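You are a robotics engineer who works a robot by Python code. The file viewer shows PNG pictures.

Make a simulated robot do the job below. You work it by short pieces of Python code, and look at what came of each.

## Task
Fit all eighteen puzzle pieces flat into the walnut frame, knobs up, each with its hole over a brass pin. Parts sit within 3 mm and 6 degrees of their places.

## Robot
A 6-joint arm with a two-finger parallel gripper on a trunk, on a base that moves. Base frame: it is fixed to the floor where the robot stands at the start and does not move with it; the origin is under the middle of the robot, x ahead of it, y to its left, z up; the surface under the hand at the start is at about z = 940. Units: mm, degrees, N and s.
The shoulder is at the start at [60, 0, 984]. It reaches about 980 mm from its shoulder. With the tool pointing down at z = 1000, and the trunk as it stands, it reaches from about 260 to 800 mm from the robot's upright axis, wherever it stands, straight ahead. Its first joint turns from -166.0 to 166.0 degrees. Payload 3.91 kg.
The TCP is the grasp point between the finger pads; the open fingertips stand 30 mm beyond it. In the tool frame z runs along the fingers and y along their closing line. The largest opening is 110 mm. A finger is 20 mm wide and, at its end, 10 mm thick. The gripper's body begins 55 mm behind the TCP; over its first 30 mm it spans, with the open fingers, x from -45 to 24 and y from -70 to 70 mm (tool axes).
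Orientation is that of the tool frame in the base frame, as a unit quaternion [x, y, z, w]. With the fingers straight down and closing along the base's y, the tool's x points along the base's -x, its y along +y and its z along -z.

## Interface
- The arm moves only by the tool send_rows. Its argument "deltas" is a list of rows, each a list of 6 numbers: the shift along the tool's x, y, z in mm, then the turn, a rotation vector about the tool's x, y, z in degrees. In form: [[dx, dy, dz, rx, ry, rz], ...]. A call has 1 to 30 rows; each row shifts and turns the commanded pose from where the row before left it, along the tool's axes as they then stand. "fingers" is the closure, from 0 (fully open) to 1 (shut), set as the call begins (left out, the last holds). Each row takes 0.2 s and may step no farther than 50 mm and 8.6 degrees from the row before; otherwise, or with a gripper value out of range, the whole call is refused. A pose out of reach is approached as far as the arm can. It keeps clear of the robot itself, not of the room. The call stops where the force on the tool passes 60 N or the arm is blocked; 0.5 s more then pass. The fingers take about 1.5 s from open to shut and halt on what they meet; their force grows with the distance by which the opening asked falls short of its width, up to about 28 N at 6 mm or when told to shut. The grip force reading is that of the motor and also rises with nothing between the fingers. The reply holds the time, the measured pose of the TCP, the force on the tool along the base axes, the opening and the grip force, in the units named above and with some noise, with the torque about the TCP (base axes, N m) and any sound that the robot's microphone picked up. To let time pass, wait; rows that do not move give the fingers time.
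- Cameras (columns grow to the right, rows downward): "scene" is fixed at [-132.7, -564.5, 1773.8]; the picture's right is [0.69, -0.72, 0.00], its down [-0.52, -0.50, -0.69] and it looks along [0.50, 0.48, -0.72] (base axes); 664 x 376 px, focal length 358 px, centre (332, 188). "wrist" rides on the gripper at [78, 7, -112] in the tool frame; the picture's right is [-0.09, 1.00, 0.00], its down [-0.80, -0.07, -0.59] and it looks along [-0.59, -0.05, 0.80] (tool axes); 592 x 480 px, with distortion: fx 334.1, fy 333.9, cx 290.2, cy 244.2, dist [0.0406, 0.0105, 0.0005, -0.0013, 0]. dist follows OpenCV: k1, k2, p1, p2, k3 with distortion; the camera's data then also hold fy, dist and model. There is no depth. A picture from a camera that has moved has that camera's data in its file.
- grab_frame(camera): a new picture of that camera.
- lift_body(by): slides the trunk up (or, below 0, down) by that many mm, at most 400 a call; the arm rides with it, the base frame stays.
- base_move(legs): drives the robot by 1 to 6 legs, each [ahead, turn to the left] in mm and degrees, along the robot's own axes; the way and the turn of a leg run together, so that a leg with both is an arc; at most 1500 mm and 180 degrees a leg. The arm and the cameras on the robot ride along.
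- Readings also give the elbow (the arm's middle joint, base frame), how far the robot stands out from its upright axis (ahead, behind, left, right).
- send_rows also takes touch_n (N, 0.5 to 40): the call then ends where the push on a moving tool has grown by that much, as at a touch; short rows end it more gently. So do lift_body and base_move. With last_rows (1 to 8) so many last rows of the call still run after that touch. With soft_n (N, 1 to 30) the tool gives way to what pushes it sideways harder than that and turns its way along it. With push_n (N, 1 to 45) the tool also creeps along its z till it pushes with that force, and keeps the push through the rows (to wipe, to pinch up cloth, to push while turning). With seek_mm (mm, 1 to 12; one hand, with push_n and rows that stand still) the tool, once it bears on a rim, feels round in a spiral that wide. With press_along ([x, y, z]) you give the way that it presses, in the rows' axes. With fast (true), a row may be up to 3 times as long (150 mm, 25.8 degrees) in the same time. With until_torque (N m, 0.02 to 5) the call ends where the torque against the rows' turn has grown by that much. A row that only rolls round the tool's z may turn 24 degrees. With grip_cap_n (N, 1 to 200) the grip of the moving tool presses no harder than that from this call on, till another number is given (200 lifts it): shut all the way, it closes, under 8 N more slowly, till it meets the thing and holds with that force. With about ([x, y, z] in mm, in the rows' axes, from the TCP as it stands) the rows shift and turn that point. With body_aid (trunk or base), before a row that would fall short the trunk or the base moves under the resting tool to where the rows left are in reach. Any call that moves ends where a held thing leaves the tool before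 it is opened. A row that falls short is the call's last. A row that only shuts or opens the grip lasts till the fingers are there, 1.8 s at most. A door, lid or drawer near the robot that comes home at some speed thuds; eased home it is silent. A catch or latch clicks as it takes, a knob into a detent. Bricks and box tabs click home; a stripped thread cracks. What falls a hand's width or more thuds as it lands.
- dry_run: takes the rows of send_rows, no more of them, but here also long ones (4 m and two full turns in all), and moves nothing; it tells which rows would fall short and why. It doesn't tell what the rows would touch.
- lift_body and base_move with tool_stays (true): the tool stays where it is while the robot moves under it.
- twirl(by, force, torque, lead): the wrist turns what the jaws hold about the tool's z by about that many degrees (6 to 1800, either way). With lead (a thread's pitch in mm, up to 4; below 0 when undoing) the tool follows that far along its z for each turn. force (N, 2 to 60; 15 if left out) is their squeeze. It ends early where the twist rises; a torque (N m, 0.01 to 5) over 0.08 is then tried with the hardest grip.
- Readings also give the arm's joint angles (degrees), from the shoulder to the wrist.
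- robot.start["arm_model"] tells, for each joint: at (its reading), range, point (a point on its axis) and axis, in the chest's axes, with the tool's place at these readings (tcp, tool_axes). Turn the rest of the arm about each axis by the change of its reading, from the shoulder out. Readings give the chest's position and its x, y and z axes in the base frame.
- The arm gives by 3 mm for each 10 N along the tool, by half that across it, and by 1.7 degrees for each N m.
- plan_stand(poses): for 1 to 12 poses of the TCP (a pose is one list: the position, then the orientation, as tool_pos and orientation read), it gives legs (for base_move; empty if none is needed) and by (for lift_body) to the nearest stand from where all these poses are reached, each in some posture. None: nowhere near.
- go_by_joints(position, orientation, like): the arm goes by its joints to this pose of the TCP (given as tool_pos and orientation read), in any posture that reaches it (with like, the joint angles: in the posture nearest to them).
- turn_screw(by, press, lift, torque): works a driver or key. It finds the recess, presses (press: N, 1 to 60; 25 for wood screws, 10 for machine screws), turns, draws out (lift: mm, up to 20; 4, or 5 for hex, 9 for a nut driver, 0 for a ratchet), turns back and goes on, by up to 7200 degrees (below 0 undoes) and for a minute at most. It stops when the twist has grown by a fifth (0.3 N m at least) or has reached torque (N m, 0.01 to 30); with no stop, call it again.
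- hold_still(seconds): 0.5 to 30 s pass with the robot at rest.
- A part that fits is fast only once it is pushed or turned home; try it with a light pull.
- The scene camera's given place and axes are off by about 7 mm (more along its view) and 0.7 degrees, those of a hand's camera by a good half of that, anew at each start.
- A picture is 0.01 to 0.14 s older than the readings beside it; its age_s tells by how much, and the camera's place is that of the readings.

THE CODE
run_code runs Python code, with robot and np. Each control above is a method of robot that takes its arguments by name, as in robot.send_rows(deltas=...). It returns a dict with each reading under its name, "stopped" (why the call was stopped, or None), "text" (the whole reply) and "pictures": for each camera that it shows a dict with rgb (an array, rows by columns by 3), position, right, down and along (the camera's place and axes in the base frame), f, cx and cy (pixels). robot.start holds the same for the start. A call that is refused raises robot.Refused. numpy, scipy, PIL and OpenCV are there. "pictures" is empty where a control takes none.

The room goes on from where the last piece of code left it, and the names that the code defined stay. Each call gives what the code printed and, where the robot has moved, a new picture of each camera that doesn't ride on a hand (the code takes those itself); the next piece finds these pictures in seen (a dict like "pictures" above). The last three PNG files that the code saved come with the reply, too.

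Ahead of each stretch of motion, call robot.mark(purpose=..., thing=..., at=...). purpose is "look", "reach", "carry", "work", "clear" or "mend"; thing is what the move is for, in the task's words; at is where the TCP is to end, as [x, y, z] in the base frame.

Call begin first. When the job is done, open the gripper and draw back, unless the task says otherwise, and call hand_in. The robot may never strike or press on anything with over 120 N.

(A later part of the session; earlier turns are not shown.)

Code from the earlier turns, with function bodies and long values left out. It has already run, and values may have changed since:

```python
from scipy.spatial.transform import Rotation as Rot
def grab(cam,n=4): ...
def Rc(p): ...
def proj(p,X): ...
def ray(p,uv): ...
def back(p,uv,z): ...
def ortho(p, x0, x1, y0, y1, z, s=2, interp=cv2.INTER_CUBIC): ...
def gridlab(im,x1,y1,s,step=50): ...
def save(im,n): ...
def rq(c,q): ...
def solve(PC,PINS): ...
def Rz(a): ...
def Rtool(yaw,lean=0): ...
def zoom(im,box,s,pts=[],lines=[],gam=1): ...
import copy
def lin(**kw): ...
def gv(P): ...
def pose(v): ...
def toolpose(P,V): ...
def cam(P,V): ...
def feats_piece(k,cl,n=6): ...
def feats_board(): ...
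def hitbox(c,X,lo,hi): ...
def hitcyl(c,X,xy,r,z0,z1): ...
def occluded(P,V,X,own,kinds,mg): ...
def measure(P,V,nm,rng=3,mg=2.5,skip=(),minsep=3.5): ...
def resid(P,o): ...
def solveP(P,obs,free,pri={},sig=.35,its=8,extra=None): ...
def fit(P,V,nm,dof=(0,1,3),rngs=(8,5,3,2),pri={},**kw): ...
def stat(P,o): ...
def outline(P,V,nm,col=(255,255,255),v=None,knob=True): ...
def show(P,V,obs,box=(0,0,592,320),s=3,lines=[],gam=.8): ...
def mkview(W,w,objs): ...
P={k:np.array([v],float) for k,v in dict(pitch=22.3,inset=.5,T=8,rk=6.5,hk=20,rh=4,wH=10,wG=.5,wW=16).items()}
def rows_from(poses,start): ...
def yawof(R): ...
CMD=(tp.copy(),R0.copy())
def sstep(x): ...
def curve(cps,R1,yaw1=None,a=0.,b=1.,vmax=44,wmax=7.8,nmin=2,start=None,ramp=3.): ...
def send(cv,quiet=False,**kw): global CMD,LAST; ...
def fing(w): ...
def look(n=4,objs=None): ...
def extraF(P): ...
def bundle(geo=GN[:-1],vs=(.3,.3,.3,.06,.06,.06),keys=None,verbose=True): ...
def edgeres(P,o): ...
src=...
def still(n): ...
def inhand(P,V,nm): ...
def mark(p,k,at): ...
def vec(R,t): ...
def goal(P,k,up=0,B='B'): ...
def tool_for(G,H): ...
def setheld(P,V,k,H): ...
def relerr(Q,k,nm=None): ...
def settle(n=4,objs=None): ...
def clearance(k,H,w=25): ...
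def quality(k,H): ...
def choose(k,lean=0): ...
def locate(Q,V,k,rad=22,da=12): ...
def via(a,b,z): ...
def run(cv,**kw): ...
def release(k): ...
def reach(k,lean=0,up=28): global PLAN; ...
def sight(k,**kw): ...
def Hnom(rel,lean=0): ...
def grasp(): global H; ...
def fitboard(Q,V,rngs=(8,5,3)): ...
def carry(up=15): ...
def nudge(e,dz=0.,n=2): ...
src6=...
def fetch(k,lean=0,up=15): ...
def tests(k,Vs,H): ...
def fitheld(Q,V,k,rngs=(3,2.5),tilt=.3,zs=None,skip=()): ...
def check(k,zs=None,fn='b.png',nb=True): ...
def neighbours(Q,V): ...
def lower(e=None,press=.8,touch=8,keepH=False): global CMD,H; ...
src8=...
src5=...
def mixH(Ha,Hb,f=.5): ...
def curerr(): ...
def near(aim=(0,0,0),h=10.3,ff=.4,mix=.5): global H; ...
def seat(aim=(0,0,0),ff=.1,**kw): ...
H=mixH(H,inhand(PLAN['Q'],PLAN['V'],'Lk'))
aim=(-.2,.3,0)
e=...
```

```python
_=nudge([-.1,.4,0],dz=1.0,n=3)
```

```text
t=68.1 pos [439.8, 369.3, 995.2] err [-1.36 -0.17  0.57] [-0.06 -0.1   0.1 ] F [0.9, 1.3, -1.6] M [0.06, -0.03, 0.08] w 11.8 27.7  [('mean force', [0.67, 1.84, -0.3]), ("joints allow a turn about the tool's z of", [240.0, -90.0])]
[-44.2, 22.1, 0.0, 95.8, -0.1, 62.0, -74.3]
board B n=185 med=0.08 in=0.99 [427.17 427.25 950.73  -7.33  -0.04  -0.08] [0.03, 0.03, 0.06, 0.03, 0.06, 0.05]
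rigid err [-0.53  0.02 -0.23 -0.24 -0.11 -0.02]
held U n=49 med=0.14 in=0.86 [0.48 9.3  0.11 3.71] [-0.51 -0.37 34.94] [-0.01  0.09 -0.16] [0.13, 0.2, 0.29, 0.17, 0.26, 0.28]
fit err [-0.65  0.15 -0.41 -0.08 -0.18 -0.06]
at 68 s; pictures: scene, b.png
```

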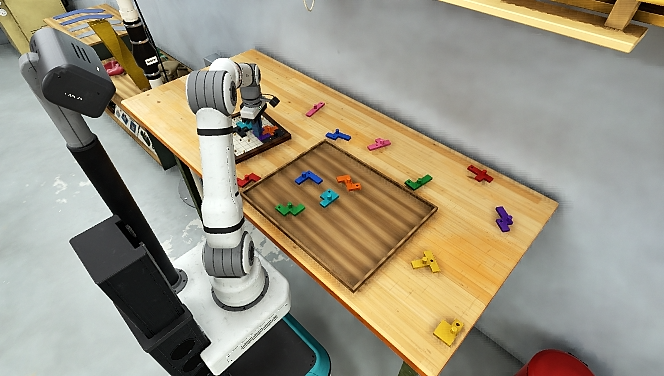

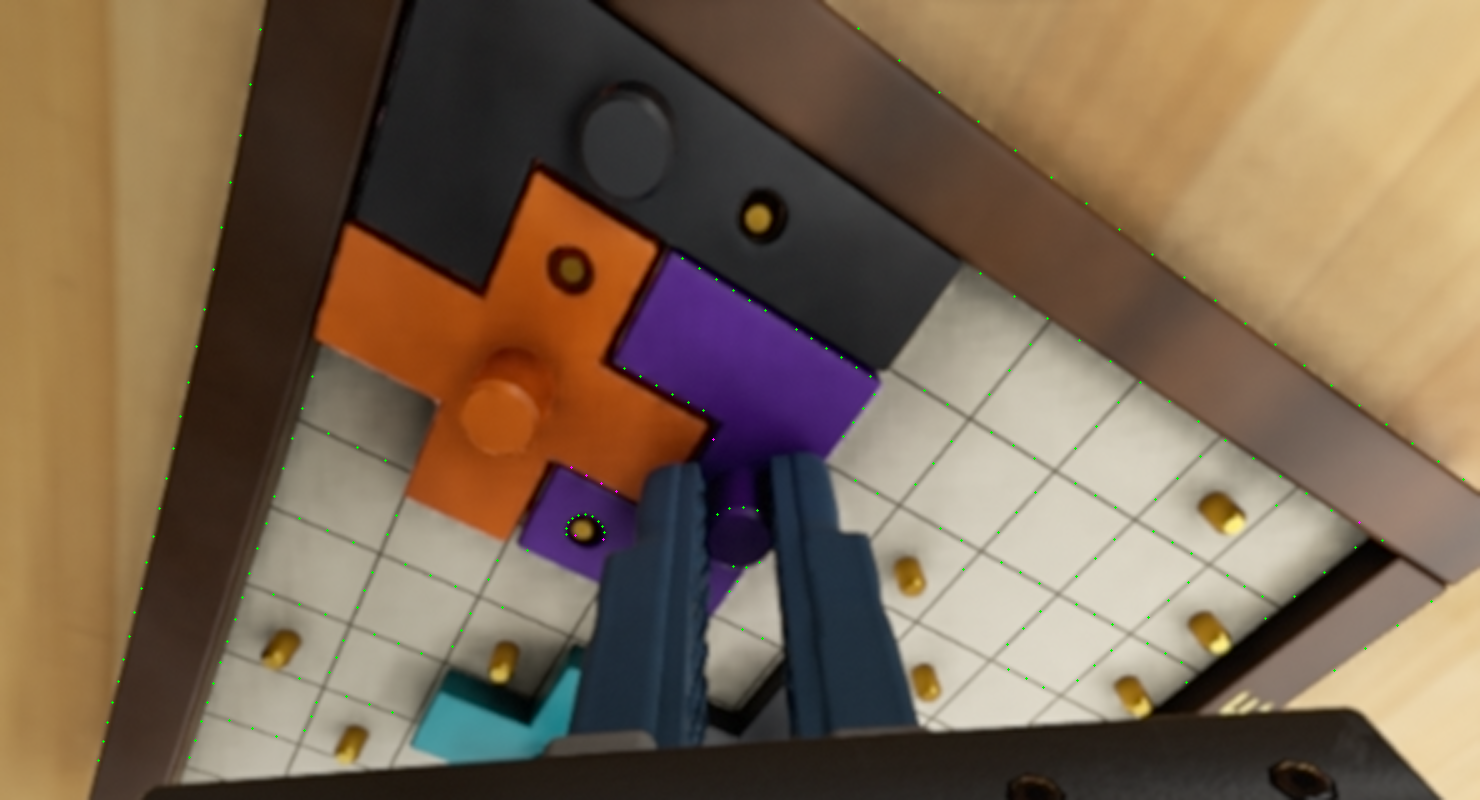

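```python
release('U'); e=fetch('Nb',up=13)
```

```text
t=68.9 pos [440.0, 371.0, 995.9] err [-1.16  1.53  1.27] [-0.06 -0.1   0.1 ] F [0.0, 0.0, -0.1] M [-0.01, 0.0, 0.01] w 23.8 0.1  [('mean force', [0.51, 0.79, -0.49]), ("joints allow a turn about the tool's z of", [240.0, -90.0])]
Nb yaw pick/place, clearance, quality [ 80.   -33.3   19.27   0.15]
t=71.7 pos [659.1, 170.2, 1009.8] err [ 0.88 -0.26  1.3 ] [-0.07  0.09  0.1 ] F [0.0, 0.1, 0.3] M [-0.01, -0.01, 0.0] w 23.8 0.0  [("joints allow a turn about the tool's z of", [230.0, -100.0])]
seen Nb n=63 med=0.11 in=0.89 [0.48 9.44 0.42 3.68] [659.66 182.55 945.23  12.35] shift [ 1.33 11.49  0.73 -3.65] [0.15, 0.42, 0.76, 0.16, 0.01, 0.01]
t=73.2 pos [660.3, 182.6, 981.3] err [0.75 0.64 0.07] [-0.15  0.18  0.18] F [0.0, -1.2, -0.1] M [-0.01, 0.01, -0.03] w 23.8 0.0  [("joints allow a turn about the tool's z of", [230.0, -110.0])]
t=74.0 pos [660.2, 182.4, 981.9] err [0.65 0.44 0.67] [-0.15  0.18  0.18] F [-0.4, -0.2, 1.6] M [0.0, -0.04, -0.03] w 11.9 28.1  [('mean force', [-0.29, 0.38, 0.74]), ("joints allow a turn about the tool's z of", [230.0, -110.0])]
held Nb n=45 med=0.14 in=0.98 [0.55 9.55 0.15 3.76] [-0.68 -0.04 35.87] moved [ 0.01 -0.    0.12  0.15 -0.04 -0.  ] [0.17, 0.77, 1.41, 0.22, 0.29, 0.29]
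t=78.4 pos [470.4, 410.2, 1008.5] err [ 0.96  0.26 -0.08] [-0.11  0.03  0.28] F [0.8, 0.8, -1.4] M [-0.01, -0.03, -0.02] w 11.9 28.3  [('mean force', [0.39, 0.48, -1.2]), ("joints allow a turn about the tool's z of", [90.0, -240.0])]
board B n=181 med=0.10 in=1.00 [427.12 426.03 951.46  -7.28   0.08   0.04] [0.03, 0.03, 0.04, 0.01, 0.05, 0.05]
rigid err [ 0.44  0.08 11.99  0.32 -0.3   0.07]
held Nb n=49 med=0.16 in=0.98 [0.41 9.15 0.52 3.75] [-0.48 -0.44 35.85] [-0.06 -0.05  0.41] [0.21, 0.15, 0.34, 0.19, 0.29, 0.29]
fit err [ 0.1  -0.22 12.02 -0.09 -0.26 -0.  ]
    Fc n=73 med=0.30 in=0.85 [-0.33 -0.32 -0.56] [0.04, 0.03, 0.07]
    X n=23 med=0.04 in=1.00 [ 0.31 -0.35 -0.25] [0.07, 0.08, 0.17]
    Fk n=51 med=0.38 in=0.71 [-0.59 -0.19  0.67] [0.03, 0.05, 0.08]
    Lk n=35 med=0.36 in=0.63 [-0.06  0.76  0.37] [0.11, 0.12, 0.21]
    U n=47 med=0.14 in=0.87 [-0.55 -0.86 -0.14] [0.04, 0.06, 0.12]
at 78 s; pictures: scene, a.png, b.png
```

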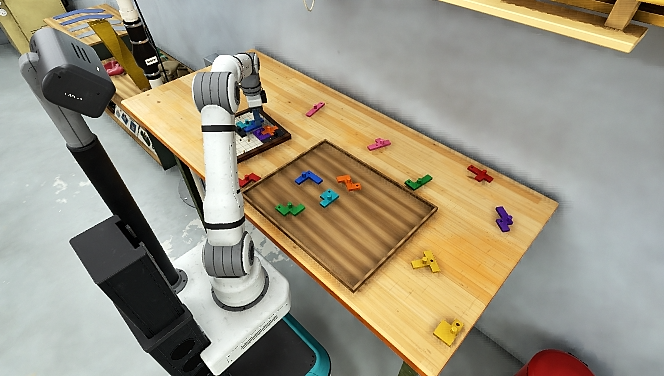

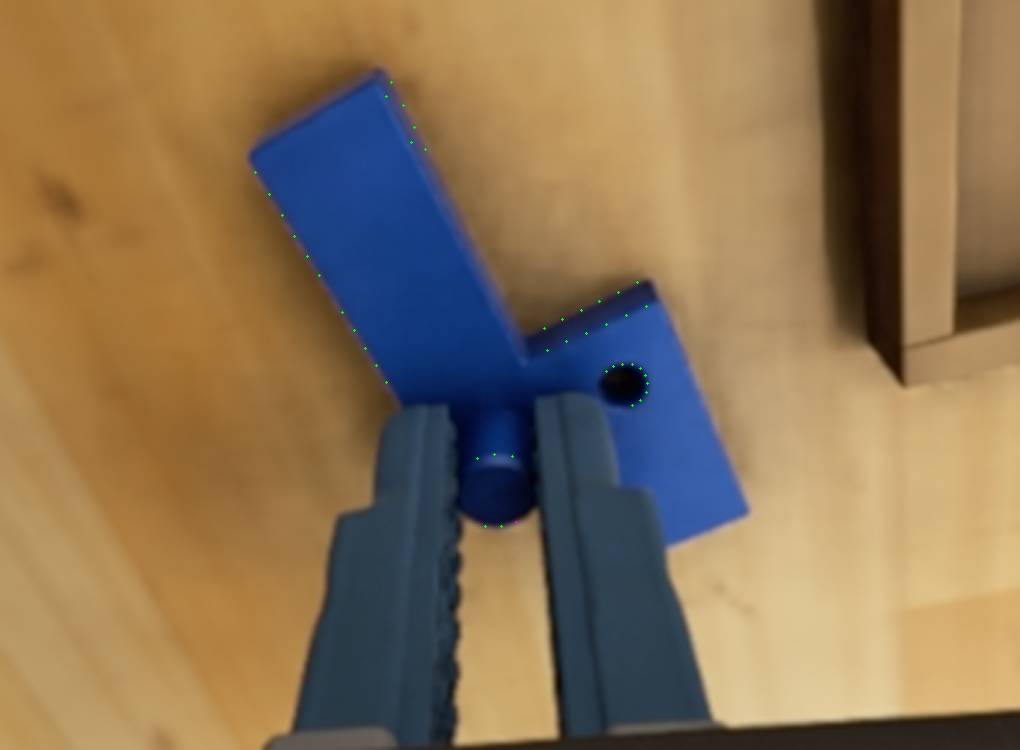

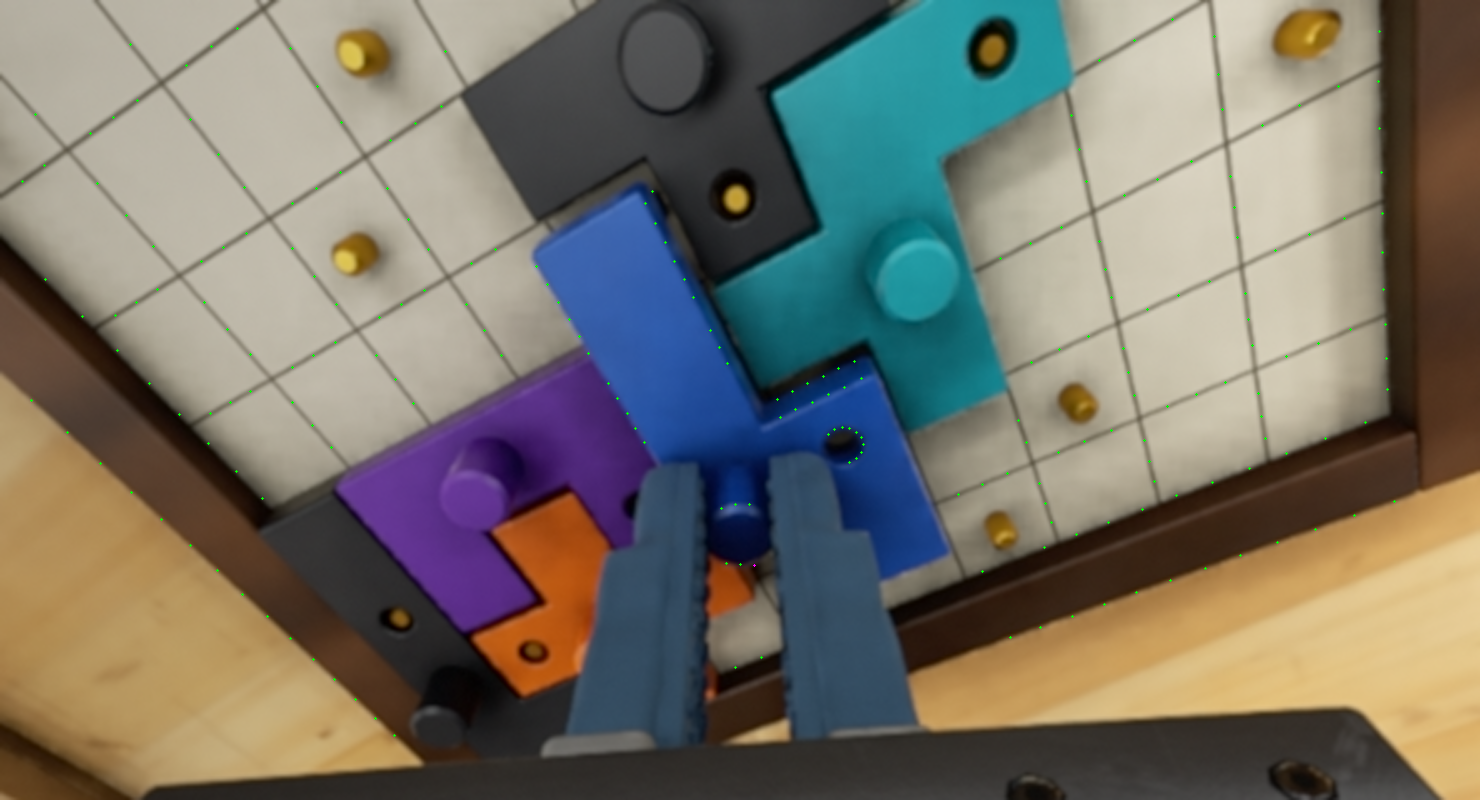

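```python
src=src.replace("    ok&=~(two&(sep<minsep))\n","    thin=(kinds=='bot')&(sep<2.2); A=A.copy(); A[thin,2,GN.index('T')]=-.45; kinds=np.where(thin,'thin',kinds); two&=~thin\n    ok&=~(two&(sep<minsep)); sep=sep[ok]\n")
src=src.replace("*=.5\n    return dict(V=V","*=.5; w=np.where(kinds=='thin',w*.8/np.sqrt(1+(sep*1.3)**2),w)\n    return dict(V=V")
src=src.replace("minsep=3.5","minsep=3.2")
exec(src)
src5=src5.replace("Xl,Tn=Xl[ok],Tn[ok]\n","Xl,Tn,kd=Xl[ok],Tn[ok],kd[ok]\n").replace("    C=np.linalg.inv(J@J.T","    sep=np.abs(((f(Xl+[0,0,9.])-uv)*n).sum(1)); J=J*np.where(kd=='crease',np.where(sep<3.4,.15,.8),1)\n    C=np.linalg.inv(J@J.T")
src8=src8.replace("sd=solveP(Q,[o],{k:range(6),**{g:(0,) for g in keep}},pri)","sd=solveP(Q,[o],{k:range(6),**{g:(0,) for g in keep}},pri,extra=(lambda P_:np.array([(inhand(P_,V,k)[1][1]+.27)/.08])) if V['w']<14 else None)")
exec(src5); exec(src6); exec(src8)
k='Nb'; Hs=[]
for V_ in (PLAN['Vg'],PLAN['V']):
    Q=copy.deepcopy(PLAN['Q']); setheld(Q,V_,k,H); print(fitheld(Q,V_,k,zs=.8)[1:]); Hs.append(inhand(Q,V_,k)); print(Hs[-1][1],Rot.from_matrix(Hs[-1][0]@H[0].T).as_rotvec(degrees=True))
H=mixH(*Hs); print(curerr())
e=seat((-.1,-.3,0),ff=.2,press=.8)
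```

```text
Traceback (most recent call last):
  File "code39", line 11, in <module>
    Q=copy.deepcopy(PLAN['Q']); setheld(Q,V_,k,H); print(fitheld(Q,V_,k,zs=.8)[1:]); Hs.append(inhand(Q,V_,k)); print(Hs[-1][1],Rot.from_matrix(Hs[-1][0]@H[0].T).as_rotvec(degrees=True))
                                                         ~~~~~~~^^^^^^^^^^^^^^
ValueError: operands could not be broadcast together with shapes (150,) (71,) ()
at 78 s; pictures: none, as the robot has not moved
```

```python
src=src.replace("; sep=sep[ok]\n","\n").replace("    if len(A)==0: return None","    sep=sep[ok]\n    if len(A)==0: return None")
exec(src)
k='Nb'; Hs=[]
for V_ in (PLAN['Vg'],PLAN['V']):
    Q=copy.deepcopy(PLAN['Q']); setheld(Q,V_,k,H); print(fitheld(Q,V_,k,zs=.8)[1:]); Hs.append(inhand(Q,V_,k)); print(Hs[-1][1],Rot.from_matrix(Hs[-1][0]@H[0].T).as_rotvec(degrees=True))
H=mixH(*Hs); e=curerr(); print(e)
if np.abs(e[[0,1,3]]).max()<.9: e=seat((-.1,-.3,0),ff=.2,press=.8)
```

```text
([0.05, 0.21, 0.4, 0.1, 0.28, 0.27], 'Nb n=69 med=0.14 in=0.97 [0.6  9.49 0.12 3.81]')
[-0.43 -0.26 35.55] [-0.    0.07  0.25]
([0.28, 0.13, 0.57, 0.11, 0.28, 0.28], 'Nb n=69 med=0.14 in=0.97 [0.43 9.06 0.54 3.68]')
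[-0.27 -0.27 35.43] [-0.09 -0.11  0.17]
[ 0.04 -0.01 12.38  0.11 -0.26  0.03]
t=79.6 pos [468.9, 409.9, 996.0] err [-0.5   0.09  0.6 ] [-0.22  0.06 -0.06] F [0.1, 0.9, -1.2] M [-0.01, -0.02, -0.01] w 11.9 28.9  [("joints allow a turn about the tool's z of", [90.0, -240.0])]
board B n=178 med=0.10 in=1.00 [427.54 425.57 949.49  -7.3    0.13  -0.  ] [0.03, 0.03, 0.04, 0.01, 0.05, 0.05]
rigid err [-0.39  0.31  1.15 -0.36 -0.25 -0.01]
held Nb n=45 med=0.15 in=0.96 [0.42 9.3  0.56 3.67] [-0.37 -0.32 35.5 ] [-0.02 -0.08  0.04] [0.21, 0.13, 0.34, 0.16, 0.29, 0.29]
fit err [-0.39  0.25  1.14 -0.4  -0.26 -0.09]
radial 0.00 tangential 0.50
at 80 s; pictures: scene, c.png
```

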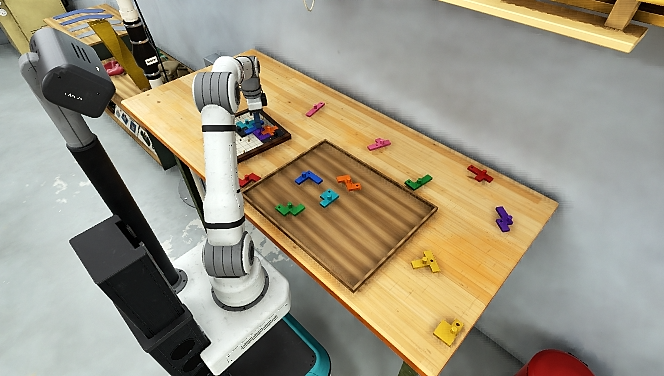

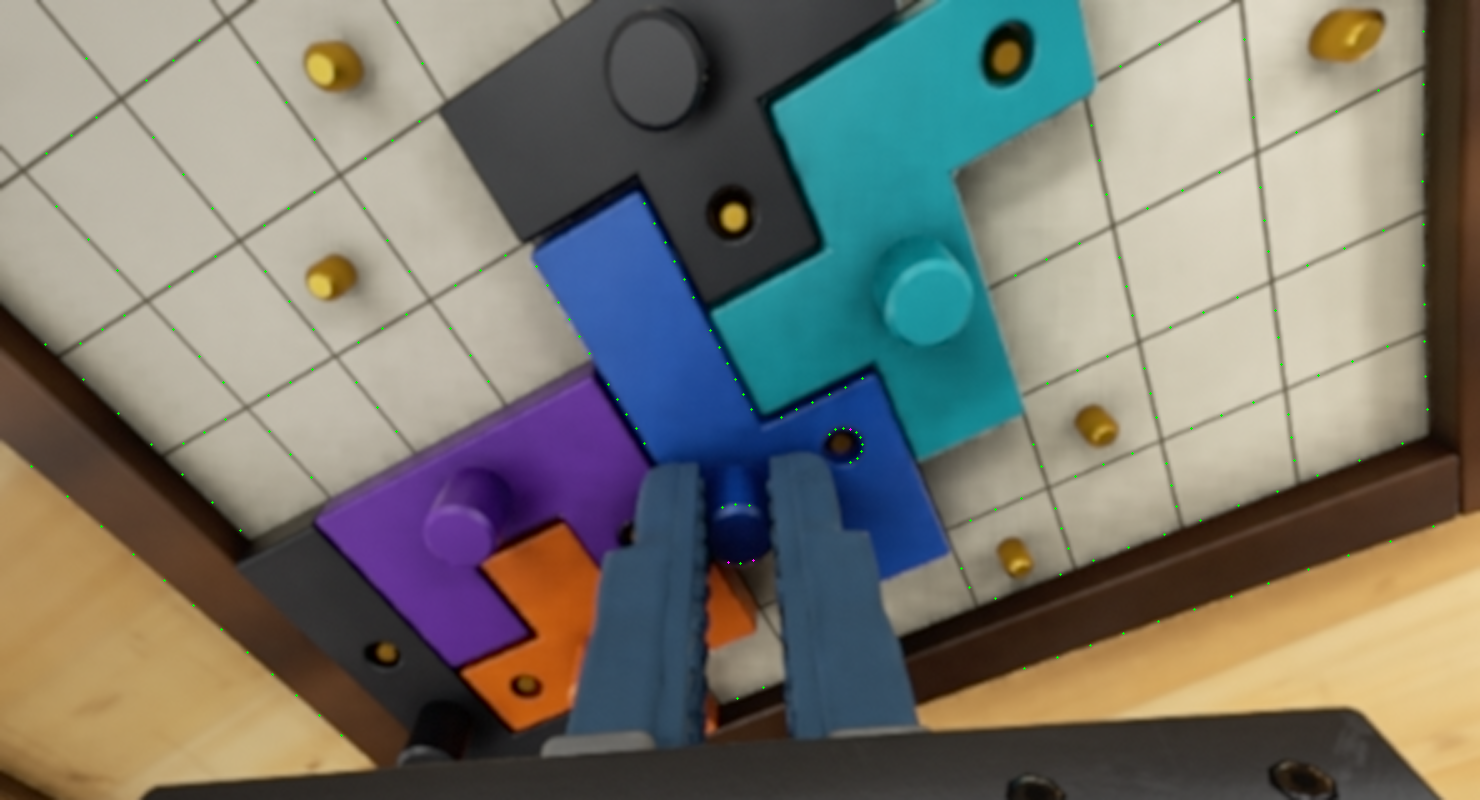

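```python
def home(aim=(0,0,0),g=.9):
    e=PLAN['er']; nudge([g*(e[0]-aim[0]),g*(e[1]-aim[1]),.6*(e[3]-aim[2])],dz=-(e[2]+.6)); return PLAN['er']
e=home()
for j in('Yr','Np','I'):
    az=np.degrees(np.arctan2(P[j][1],P[j][0]-60)); u=Rz(az)[:,0]
    for lean in {'Yr':(24,27,30,33),'Np':(14,17,20,23),'I':(0,4,8)}[j]:
        tg,Rg=tool_for(pose(P[j]),Hnom(az-P[j][3],lean)); tg=tg+8*u
        ps=[(np.array([550,tg[1]/2,1060.]),Rtool(az,lean/2)),(tg+[0,0,60]-20*u,Rg),(tg+[0,0,30],Rg),(tg,Rg)]
        print(j,lean,robot.dry_run(deltas=rows_from(ps,CMD))['text'][:110])
```

```text
t=80.1 pos [468.9, 410.0, 995.9] err [-0.82  0.51  2.25] [-0.   -0.    0.17] F [-0.7, 0.6, 2.3] M [0.06, -0.04, 0.02] w 11.9 28.0  [("joints allow a turn about the tool's z of", [90.0, -240.0])]
[-45.0, 28.8, 0.0, 85.0, 0.1, 66.2, 74.3]
board B n=178 med=0.10 in=1.00 [427.87 425.22 948.61  -7.09   0.07   0.08] [0.03, 0.03, 0.04, 0.01, 0.05, 0.05]
rigid err [-0.48  0.21  0.33 -0.12 -0.11 -0.06]
held Nb n=45 med=0.14 in=0.93 [0.45 9.3  0.54 3.68] [-0.42 -0.3  35.51] [-0.02 -0.05  0.04] [0.2, 0.13, 0.34, 0.16, 0.29, 0.29]
fit err [-0.43  0.14  0.31 -0.16 -0.11 -0.11]
Yr 24 would fall short: row 3, 4 (row 3: the arm is stretched; short by 35.0 mm and 0.0 degrees; the last pose is in
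Yr 27 every row is in reach
Yr 30 every row is in reach
Yr 33 every row is in reach
Np 14 would fall short: row 3 (row 3: the arm is stretched; short by 12.0 mm and 0.0 degrees; another posture of the
Np 17 every row is in reach
Np 20 every row is in reach
Np 23 every row is in reach
I 0 would fall short: row 2, 3, 4 (row 2: the arm is stretched; short by 4.0 mm and 0.0 degrees; the last pose is 
I 4 every row is in reach
I 8 every row is in reach
at 80 s; pictures: scene, b.png
```

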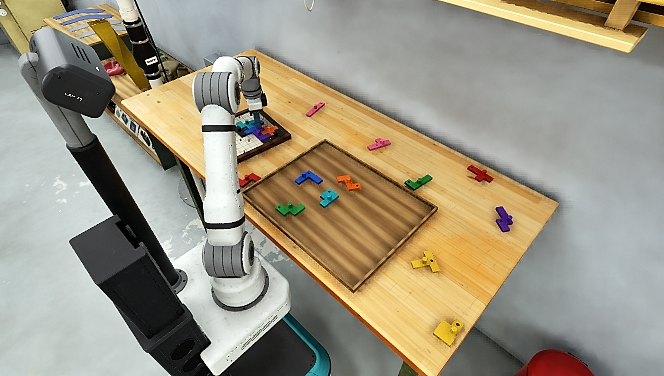

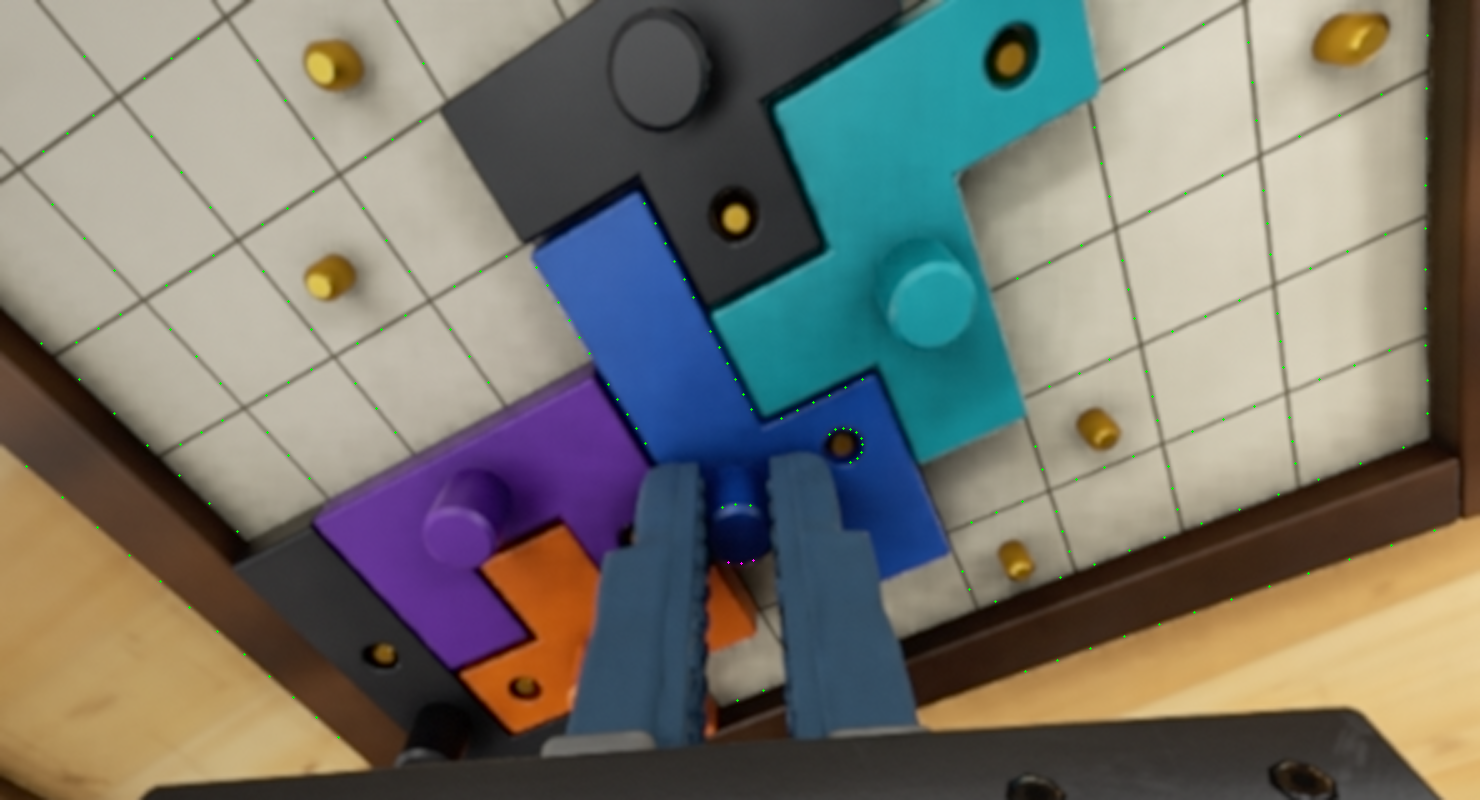

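```python
src6=src6.replace("cv=curve([a+[0,0,28],np.r_[a[:2],z]]+","u=np.r_[(tg-a)[:2],0]; u*=(30 if PLAN['lean'] else 0)/np.linalg.norm(u); cv=curve([a+[0,0,28],np.r_[a[:2],z]+u]+")
exec(src6); exec(src8)
release('Nb'); print(reach('Yr',29))
```

```text
t=81.1 pos [469.3, 410.5, 993.8] err [-0.42  1.01  0.15] [-0.   -0.    0.17] F [0.1, 0.6, 0.2] M [0.0, 0.03, 0.0] w 23.8 0.1  [('mean force', [-0.13, 0.62, 1.32]), ("joints allow a turn about the tool's z of", [90.0, -240.0])]
Yr yaw pick/place, clearance, quality [-22.75 -23.05  18.4    0.29]
t=86.1 pos [824.8, -320.3, 1009.6] err [ 1.4  -0.15  1.88] [-0.06  0.32  0.2 ] F [0.1, -0.5, -0.5] M [0.01, 0.03, 0.0] w 23.8 0.0  [("joints allow a turn about the tool's z of", [170.0, -170.0])]
seen Yr n=139 med=0.22 in=0.86 [0.24 8.95 0.57 3.73] [ 834.42 -323.35  945.01   -6.53] shift [-0.66  1.69  0.5   0.47] [0.22, 0.08, 0.22, 0.07, 0.01, 0.01]
True
at 86 s; pictures: scene, a.png
```

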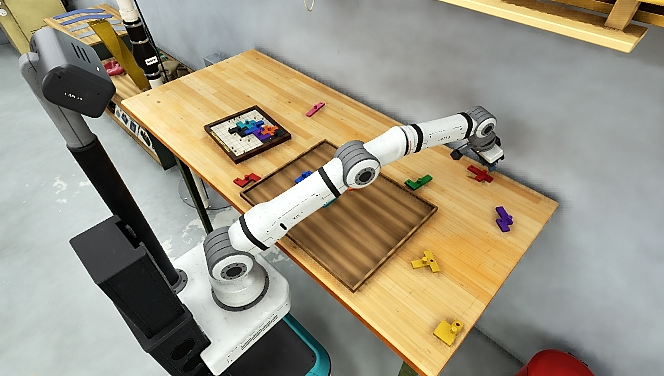

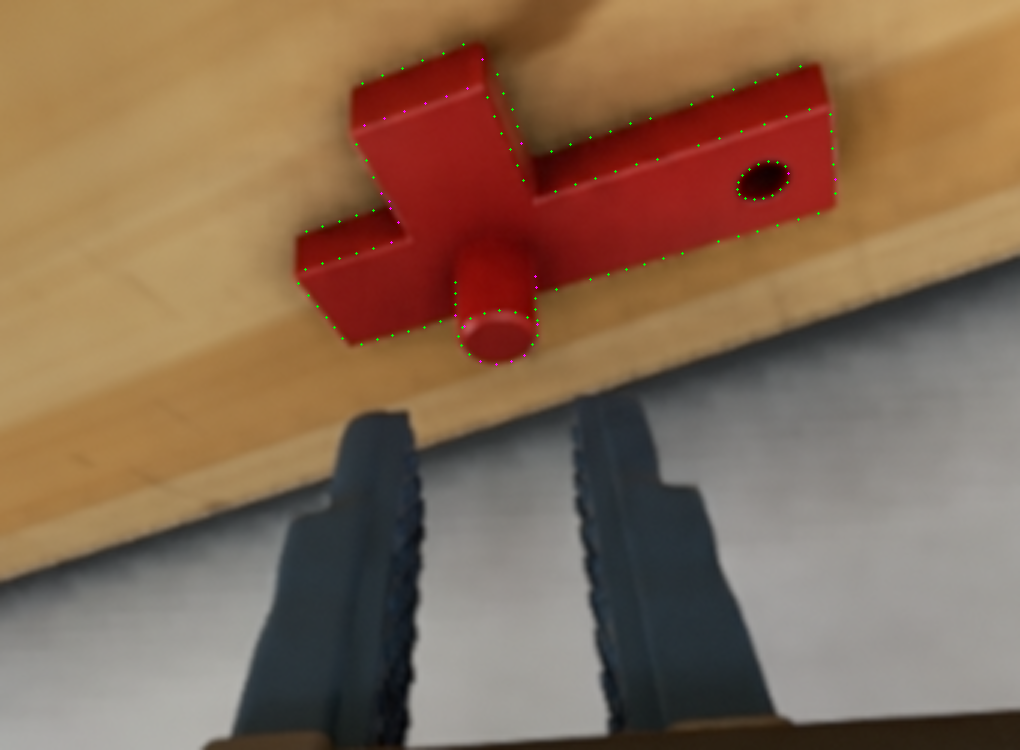

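```python
PLAN['Q']['Yr'][2]+=.6
if grasp(): e=carry(13)
```

```text
t=87.6 pos [824.7, -317.6, 980.7] err [ 1.96  0.85 -0.13] [-0.06  0.32  0.2 ] F [-0.6, -0.4, 0.5] M [0.01, 0.01, 0.0] w 23.8 0.1  [("joints allow a turn about the tool's z of", [170.0, -170.0])]
t=88.3 pos [824.9, -317.7, 980.3] err [ 2.16  0.75 -0.53] [-0.06  0.32  0.2 ] F [0.2, 0.7, 0.2] M [-0.04, -0.01, 0.01] w 11.6 28.0  [('mean force', [0.16, 0.07, 0.11]), ("joints allow a turn about the tool's z of", [170.0, -170.0])]
held Yr n=106 med=0.20 in=0.84 [0.25 9.04 0.56 3.71] [ 5.79 -0.22 36.78] moved [-0.1  -0.28  0.21  0.17 -0.05 -0.53] [0.24, 0.09, 0.18, 0.17, 0.13, 0.17]
t=93.8 pos [502.1, 409.5, 1007.4] err [-0.02  0.22 -0.28] [-0.35 -0.02  0.47] F [-0.2, -0.2, -1.1] M [0.01, 0.0, -0.04] w 11.9 27.6  [('mean force', [0.07, -0.26, -1.12]), ("joints allow a turn about the tool's z of", [80.0, -260.0])]
board B n=64 med=0.10 in=1.00 [428.41 425.51 952.93  -7.38   0.02   0.06] [0.14, 0.11, 0.1, 0.08, 0.05, 0.07]
rigid err [-0.81  0.54 10.57  0.54 -0.17 -0.71]
held Yr n=98 med=0.18 in=0.96 [0.12 8.94 0.49 3.74] [ 6.37 -0.25 35.42] [-0.27  0.36 -0.12] [0.21, 0.08, 0.15, 0.14, 0.12, 0.19]
fit err [-1.95  0.83 11.47  0.78  0.1  -0.42]
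    Fc n=30 med=0.16 in=0.87 [ 0.15 -0.25 -0.07] [0.05, 0.04, 0.12]
    X n=59 med=0.26 in=0.90 [ 0.76 -0.56 -0.14] [0.04, 0.06, 0.12]
    Lk n=48 med=0.25 in=0.77 [0.16 0.41 0.45] [0.12, 0.08, 0.15]
    U n=53 med=0.23 in=0.89 [-0.21  0.73 -0.13] [0.02, 0.04, 0.06]
    Nb n=48 med=0.26 in=0.96 [ 0.31 -0.45  0.5 ] [0.07, 0.05, 0.14]
at 94 s; pictures: scene, a.png, b.png
```

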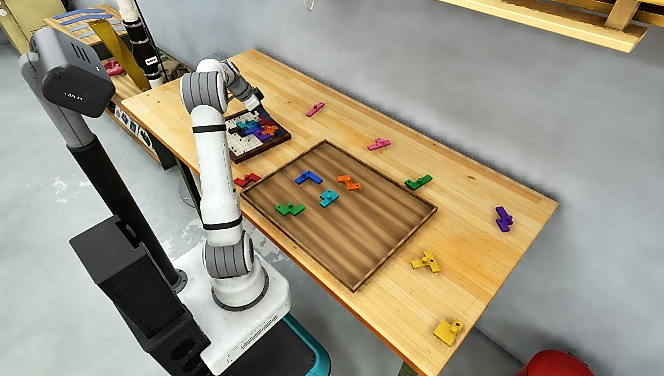

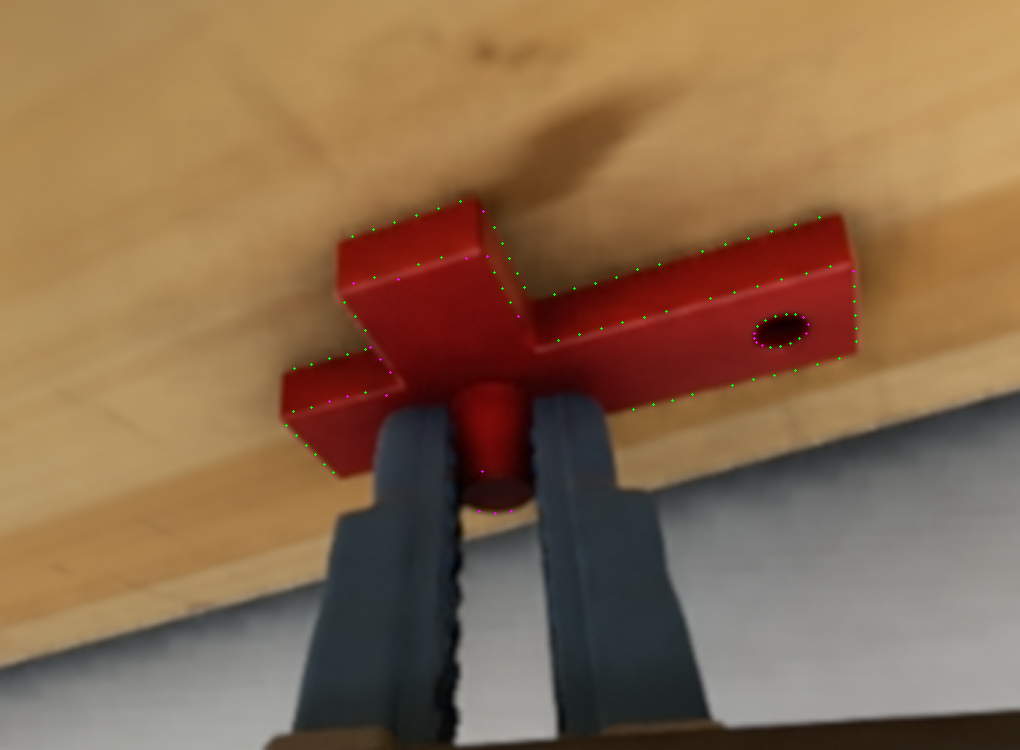

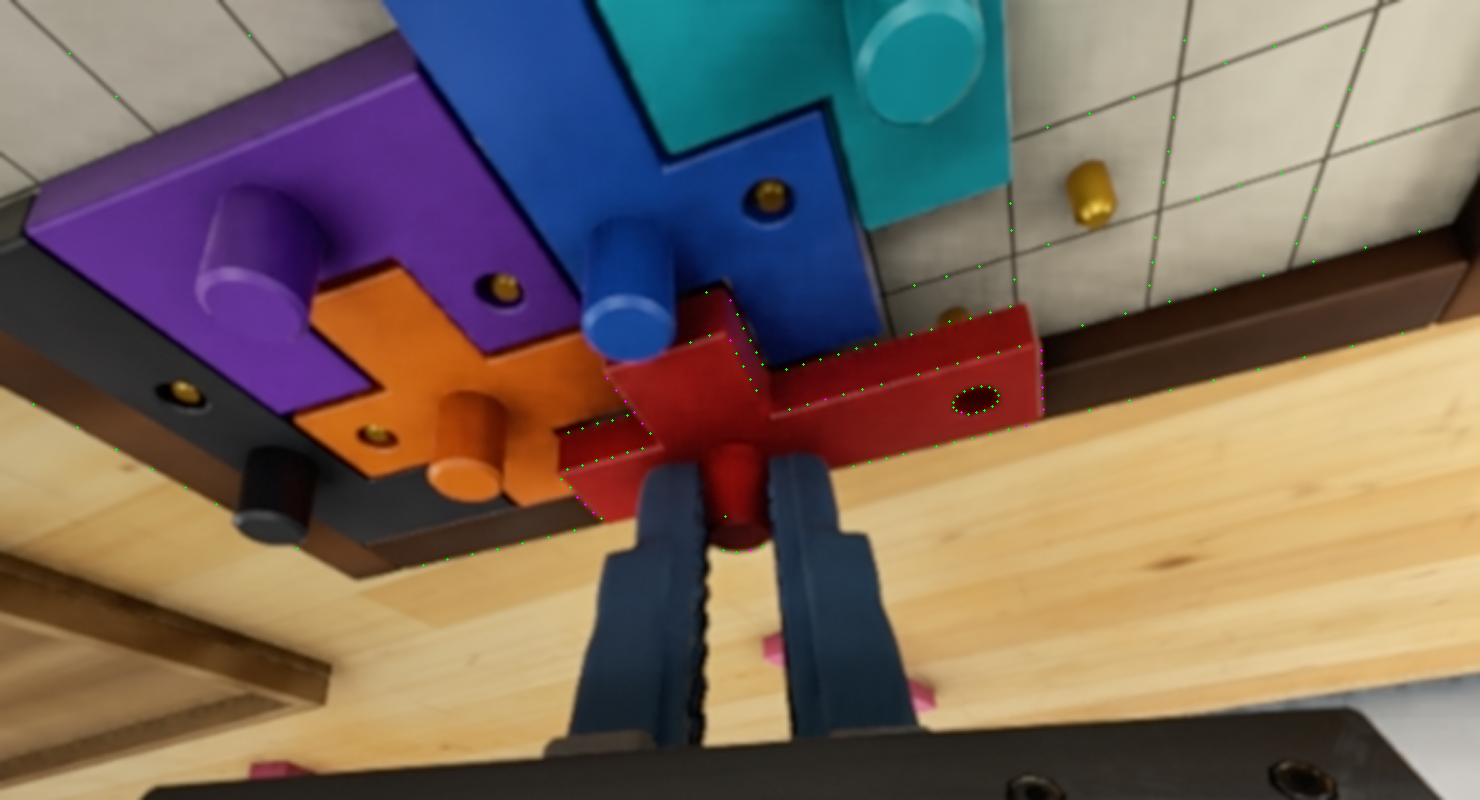

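```python
k='Yr'; Vg=PLAN['Vg']; Hs=[]
for skip in[(),('crease',),('bot',),('crease','ktop','hole')]:
    Q=copy.deepcopy(P); setheld(Q,Vg,k,H); Q[k][4:]=0; print(fitheld(Q,Vg,k,tilt=.08,skip=skip)[1:]); Hs.append(inhand(Q,Vg,k)); print(Hs[-1][1],Rot.from_matrix(Hs[-1][0]@H[0].T).as_rotvec(degrees=True))
    Q=PLAN['Q']; setheld(Q,PLAN['V'],k,Hs[-1]); print('   ->',relerr(Q,k))
```

```text
([0.25, 0.1, 0.2, 0.12, 0.07, 0.08], 'Yr n=105 med=0.24 in=0.73 [0.23 9.11 0.85 3.73]')
[ 5.77 -0.23 36.79] [ 0.12  0.45 -0.03]
   -> [-0.79  0.52 10.57  0.51 -0.16 -0.25]
([0.26, 0.1, 0.23, 0.12, 0.07, 0.08], 'Yr n=76 med=0.16 in=0.89 [0.57 9.57 0.39 3.81]')
[ 5.98 -0.17 35.93] [ 0.18  0.46 -0.  ]
   -> [-1.35  0.75 11.22  0.46 -0.2  -0.23]
([0.3, 0.1, 0.22, 0.15, 0.07, 0.08], 'Yr n=76 med=0.27 in=0.78 [0.18 9.3  0.72 3.74]')
[ 5.86 -0.25 36.96] [0.4  0.46 0.4 ]
   -> [-0.8   0.51 10.37 -0.   -0.19 -0.23]
([0.29, 0.13, 0.28, 0.12, 0.07, 0.08], 'Yr n=57 med=0.11 in=0.93 [0.55 9.59 0.39 3.8 ]')
[ 5.92 -0.17 36.01] [0.18 0.46 0.  ]
   -> [-1.27  0.72 11.17  0.45 -0.19 -0.23]
at 94 s; pictures: none, as the robot has not moved
```

```python
H=Hs[3]; aim=(0,-.1,0)
e=near(aim,h=10.3,ff=0,mix=0)
if np.hypot(e[0]-aim[0],e[1]-aim[1])<.9: e=seat(aim,ff=0,press=.8)
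```

```text
t=94.6 pos [503.7, 408.2, 1006.3] err [ 0.39 -0.19 -0.5 ] [-0.36  0.21  0.2 ] F [0.9, -0.1, 0.0] M [-0.02, 0.01, 0.01] w 11.9 28.1  [("joints allow a turn about the tool's z of", [80.0, -260.0])]
board B n=64 med=0.08 in=1.00 [428.49 425.25 952.51  -7.32   0.03   0.  ] [0.14, 0.11, 0.1, 0.07, 0.05, 0.07]
rigid err [-0.09  0.01 10.64 -0.3  -0.2  -0.22]
held Yr n=98 med=0.09 in=0.97 [0.18 8.85 0.53 3.69] [ 6.66 -0.26 35.04] [ 0.08  0.4  -0.06] [0.2, 0.08, 0.14, 0.14, 0.11, 0.18]
fit err [-1.18  0.25 11.14 -0.28 -0.18  0.18]
step radial 0.27 tang -1.46 -> left radial 0.03 tangential 0.14
t=96.0 pos [502.2, 408.8, 996.0] err [-1.15  0.59  0.64] [-0.35 -0.05 -0.32] F [3.5, -0.8, -0.5] M [-0.01, -0.13, -0.06] w 11.9 27.8  [("joints allow a turn about the tool's z of", [80.0, -260.0])]
board B n=65 med=0.08 in=1.00 [428.99 425.39 951.81  -7.41  -0.06   0.01] [0.16, 0.1, 0.09, 0.07, 0.05, 0.06]
rigid err [-0.39 -0.28 -0.08 -0.36 -0.13 -0.39]
held Yr n=70 med=0.21 in=0.81 [0.01 9.3  0.7  3.79] [ 6.21 -0.33 35.05] [0.56 0.16 0.35] [0.27, 0.1, 0.18, 0.28, 0.17, 0.23]
fit err [-1.12 -0.23  0.62 -0.94 -0.39 -0.15]
radial -0.47 tangential 0.11
at 96 s; pictures: scene, b.png, c.png
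```

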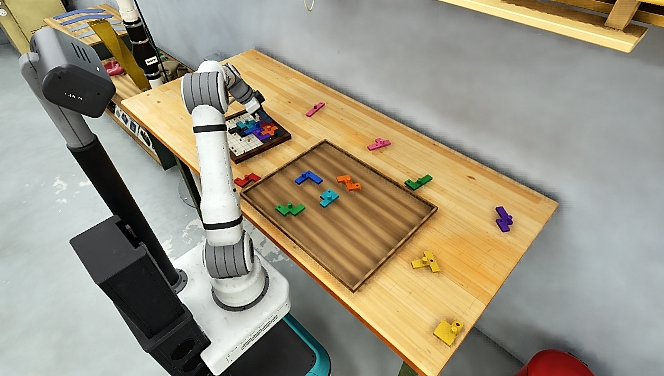

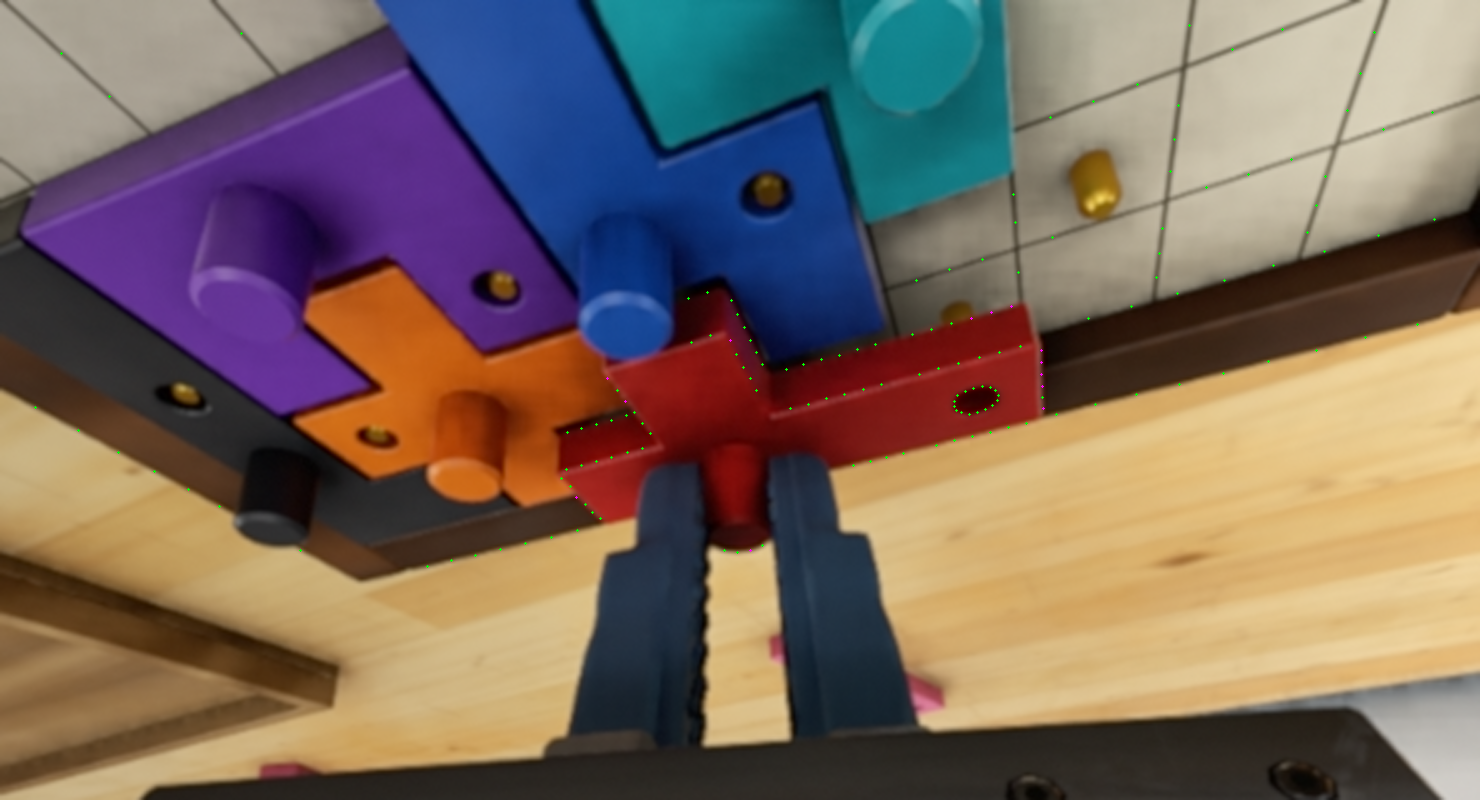

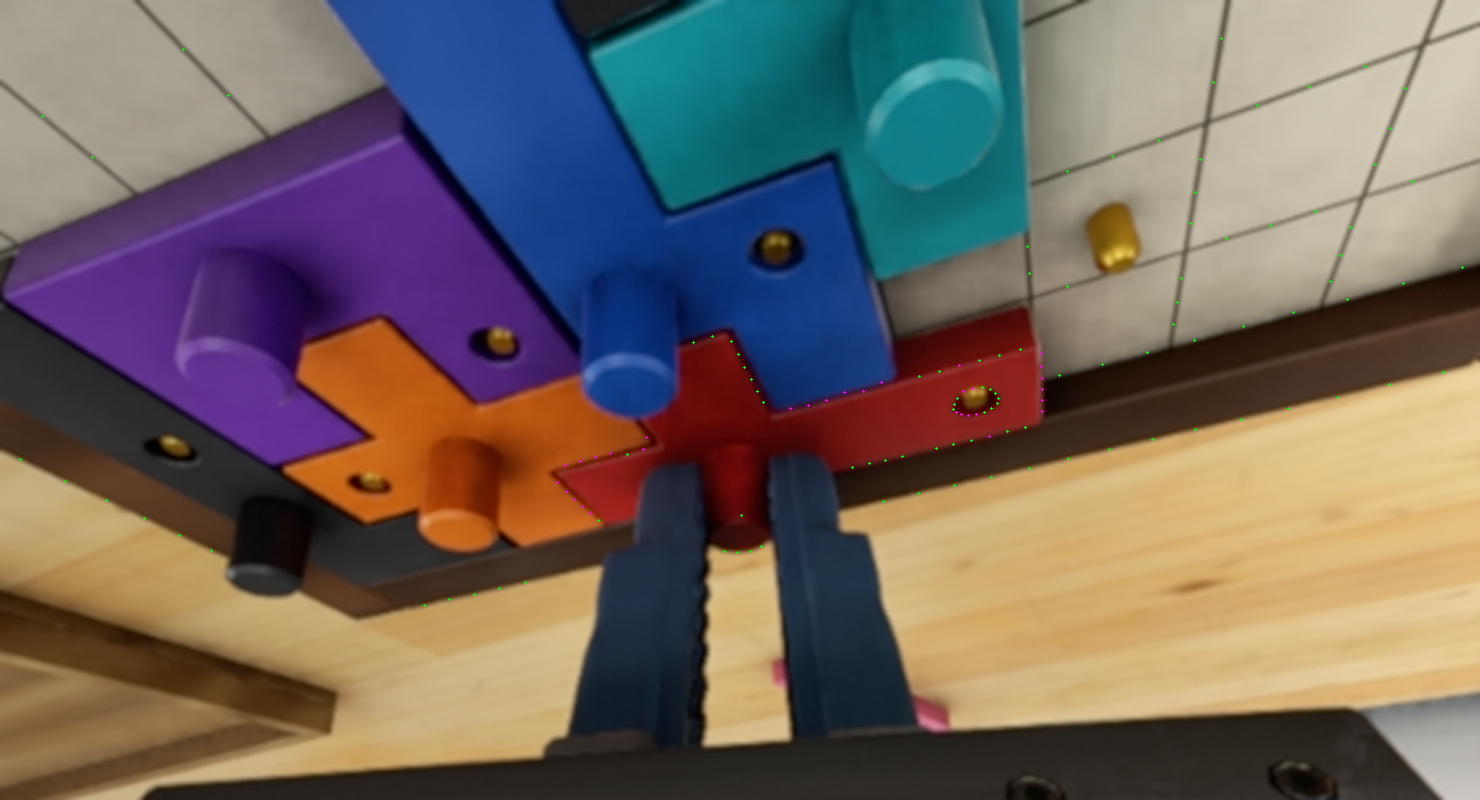

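```python
e=home(aim=(.5,0,-.1))
if abs(e[2])<1.2:
    release('Yr')
    src8=src8.replace("    for rng in rngs:\n        o=measure(Q,V,k,rng,skip=skip)","    if PLAN['lean']>12 and 'bot' not in skip: skip=tuple(skip)+('crease',)\n    for rng in rngs:\n        o=measure(Q,V,k,rng,skip=skip)")
    src6=src6.replace("o,sd,st=fitheld(Q,V,k); H=inhand","o,sd,st=fitheld(Q,V,k,tilt=.12); H=inhand"); exec(src6); exec(src8)
    e=fetch('Np',20,up=14)
```

```text
t=96.4 pos [502.4, 408.7, 995.9] err [-1.76  0.37  1.06] [0.04 0.24 0.07] F [0.8, 0.0, 0.3] M [-0.06, -0.04, -0.04] w 11.9 28.0  [("joints allow a turn about the tool's z of", [80.0, -260.0])]
[-51.8, 28.8, 0.0, 89.3, -33.2, 58.7, 92.1]
board B n=65 med=0.08 in=1.00 [429.6  425.42 951.82  -7.39  -0.06   0.09] [0.16, 0.1, 0.09, 0.08, 0.05, 0.06]
rigid err [-0.42 -0.02 -0.57 -0.03  0.08 -0.11]
held Yr n=70 med=0.18 in=0.87 [0.18 9.3  0.94 3.75] [ 6.36 -0.26 35.45] [ 0.28 -0.12  0.92] [0.27, 0.09, 0.18, 0.27, 0.19, 0.23]
fit err [-1.07  0.08 -0.3  -0.97  0.24 -0.28]
t=97.4 pos [502.5, 408.7, 995.6] err [-1.66  0.37  0.76] [-0.09  0.15  0.05] F [0.0, 0.4, 0.1] M [0.0, -0.02, 0.02] w 24.1 0.0  [('mean force', [0.26, 0.06, 0.31]), ("joints allow a turn about the tool's z of", [80.0, -260.0])]
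Np yaw pick/place, clearance, quality [-36.18  -8.48  36.1    0.24]
t=103.0 pos [693.1, -462.9, 1010.8] err [ 1.01 -0.68  2.27] [ 0.14 -0.14  0.26] F [0.2, 0.5, 0.4] M [0.02, 0.0, 0.02] w 24.1 0.0  [("joints allow a turn about the tool's z of", [170.0, -170.0])]
seen Np n=108 med=0.11 in=0.93 [0.49 9.29 0.39 3.73] [ 702.48 -469.06  945.39  -36.42] shift [ 2.98 -1.42  0.89 -1.42] [0.16, 0.12, 0.27, 0.07, 0.01, 0.01]
t=104.2 pos [696.1, -462.1, 983.1] err [1.03 1.54 1.68] [0.21 0.07 0.25] F [0.0, 0.0, 0.5] M [-0.01, -0.03, 0.01] w 24.1 0.1  [("joints allow a turn about the tool's z of", [170.0, -170.0])]
t=105.0 pos [698.1, -464.4, 983.7] err [ 3.03 -0.76  2.28] [ 0.18 -0.03  0.26] F [0.8, -0.7, 0.3] M [-0.02, 0.03, -0.03] w 11.8 28.1  [('mean force', [-0.05, -0.22, 0.18]), ("joints allow a turn about the tool's z of", [170.0, -170.0])]
held Np n=80 med=0.13 in=0.88 [0.34 9.06 0.39 3.71] [ 3.21 -0.24 38.96] moved [ 0.85 -0.74 -1.68  0.31 -0.02 -0.02] [0.18, 0.14, 0.28, 0.1, 0.11, 0.11]
t=110.7 pos [511.6, 474.4, 1013.2] err [-0.34  3.34  1.79] [-0.01  0.04 -0.11] F [-0.2, -0.4, -0.9] M [0.01, 0.01, -0.02] w 11.8 28.1  [('mean force', [0.35, 0.13, -0.41]), ("joints allow a turn about the tool's z of", [100.0, -240.0])]
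board B n=75 med=0.09 in=1.00 [428.67 424.91 951.12  -7.4   -0.04  -0.02] [0.17, 0.09, 0.28, 0.08, 0.08, 0.1]
rigid err [-1.3   1.17 13.25 -0.04 -0.12  0.15]
held Np n=80 med=0.22 in=0.81 [-0.03  9.22  0.39  3.71] [ 2.93 -0.29 38.61] [-0.52 -0.27 -0.13] [0.21, 0.05, 0.25, 0.14, 0.18, 0.23]
fit err [-1.16  1.12 13.67  0.26  0.32 -0.12]
    Fc n=32 med=0.27 in=0.81 [ 0.04 -0.23 -0.22] [0.06, 0.05, 0.15]
    X n=39 med=0.17 in=1.00 [-0.47 -0.76  0.84] [0.06, 0.05, 0.11]
    U n=36 med=0.15 in=0.89 [-0.28 -1.04 -0.24] [0.1, 0.06, 0.18]
    Nb n=58 med=0.19 in=0.90 [-0.32 -0.15 -0.23] [0.06, 0.03, 0.1]
    Yr n=52 med=0.14 in=0.92 [-0.8  -0.24 -0.63] [0.05, 0.06, 0.12]
at 111 s; pictures: scene, a.png, b.png
```

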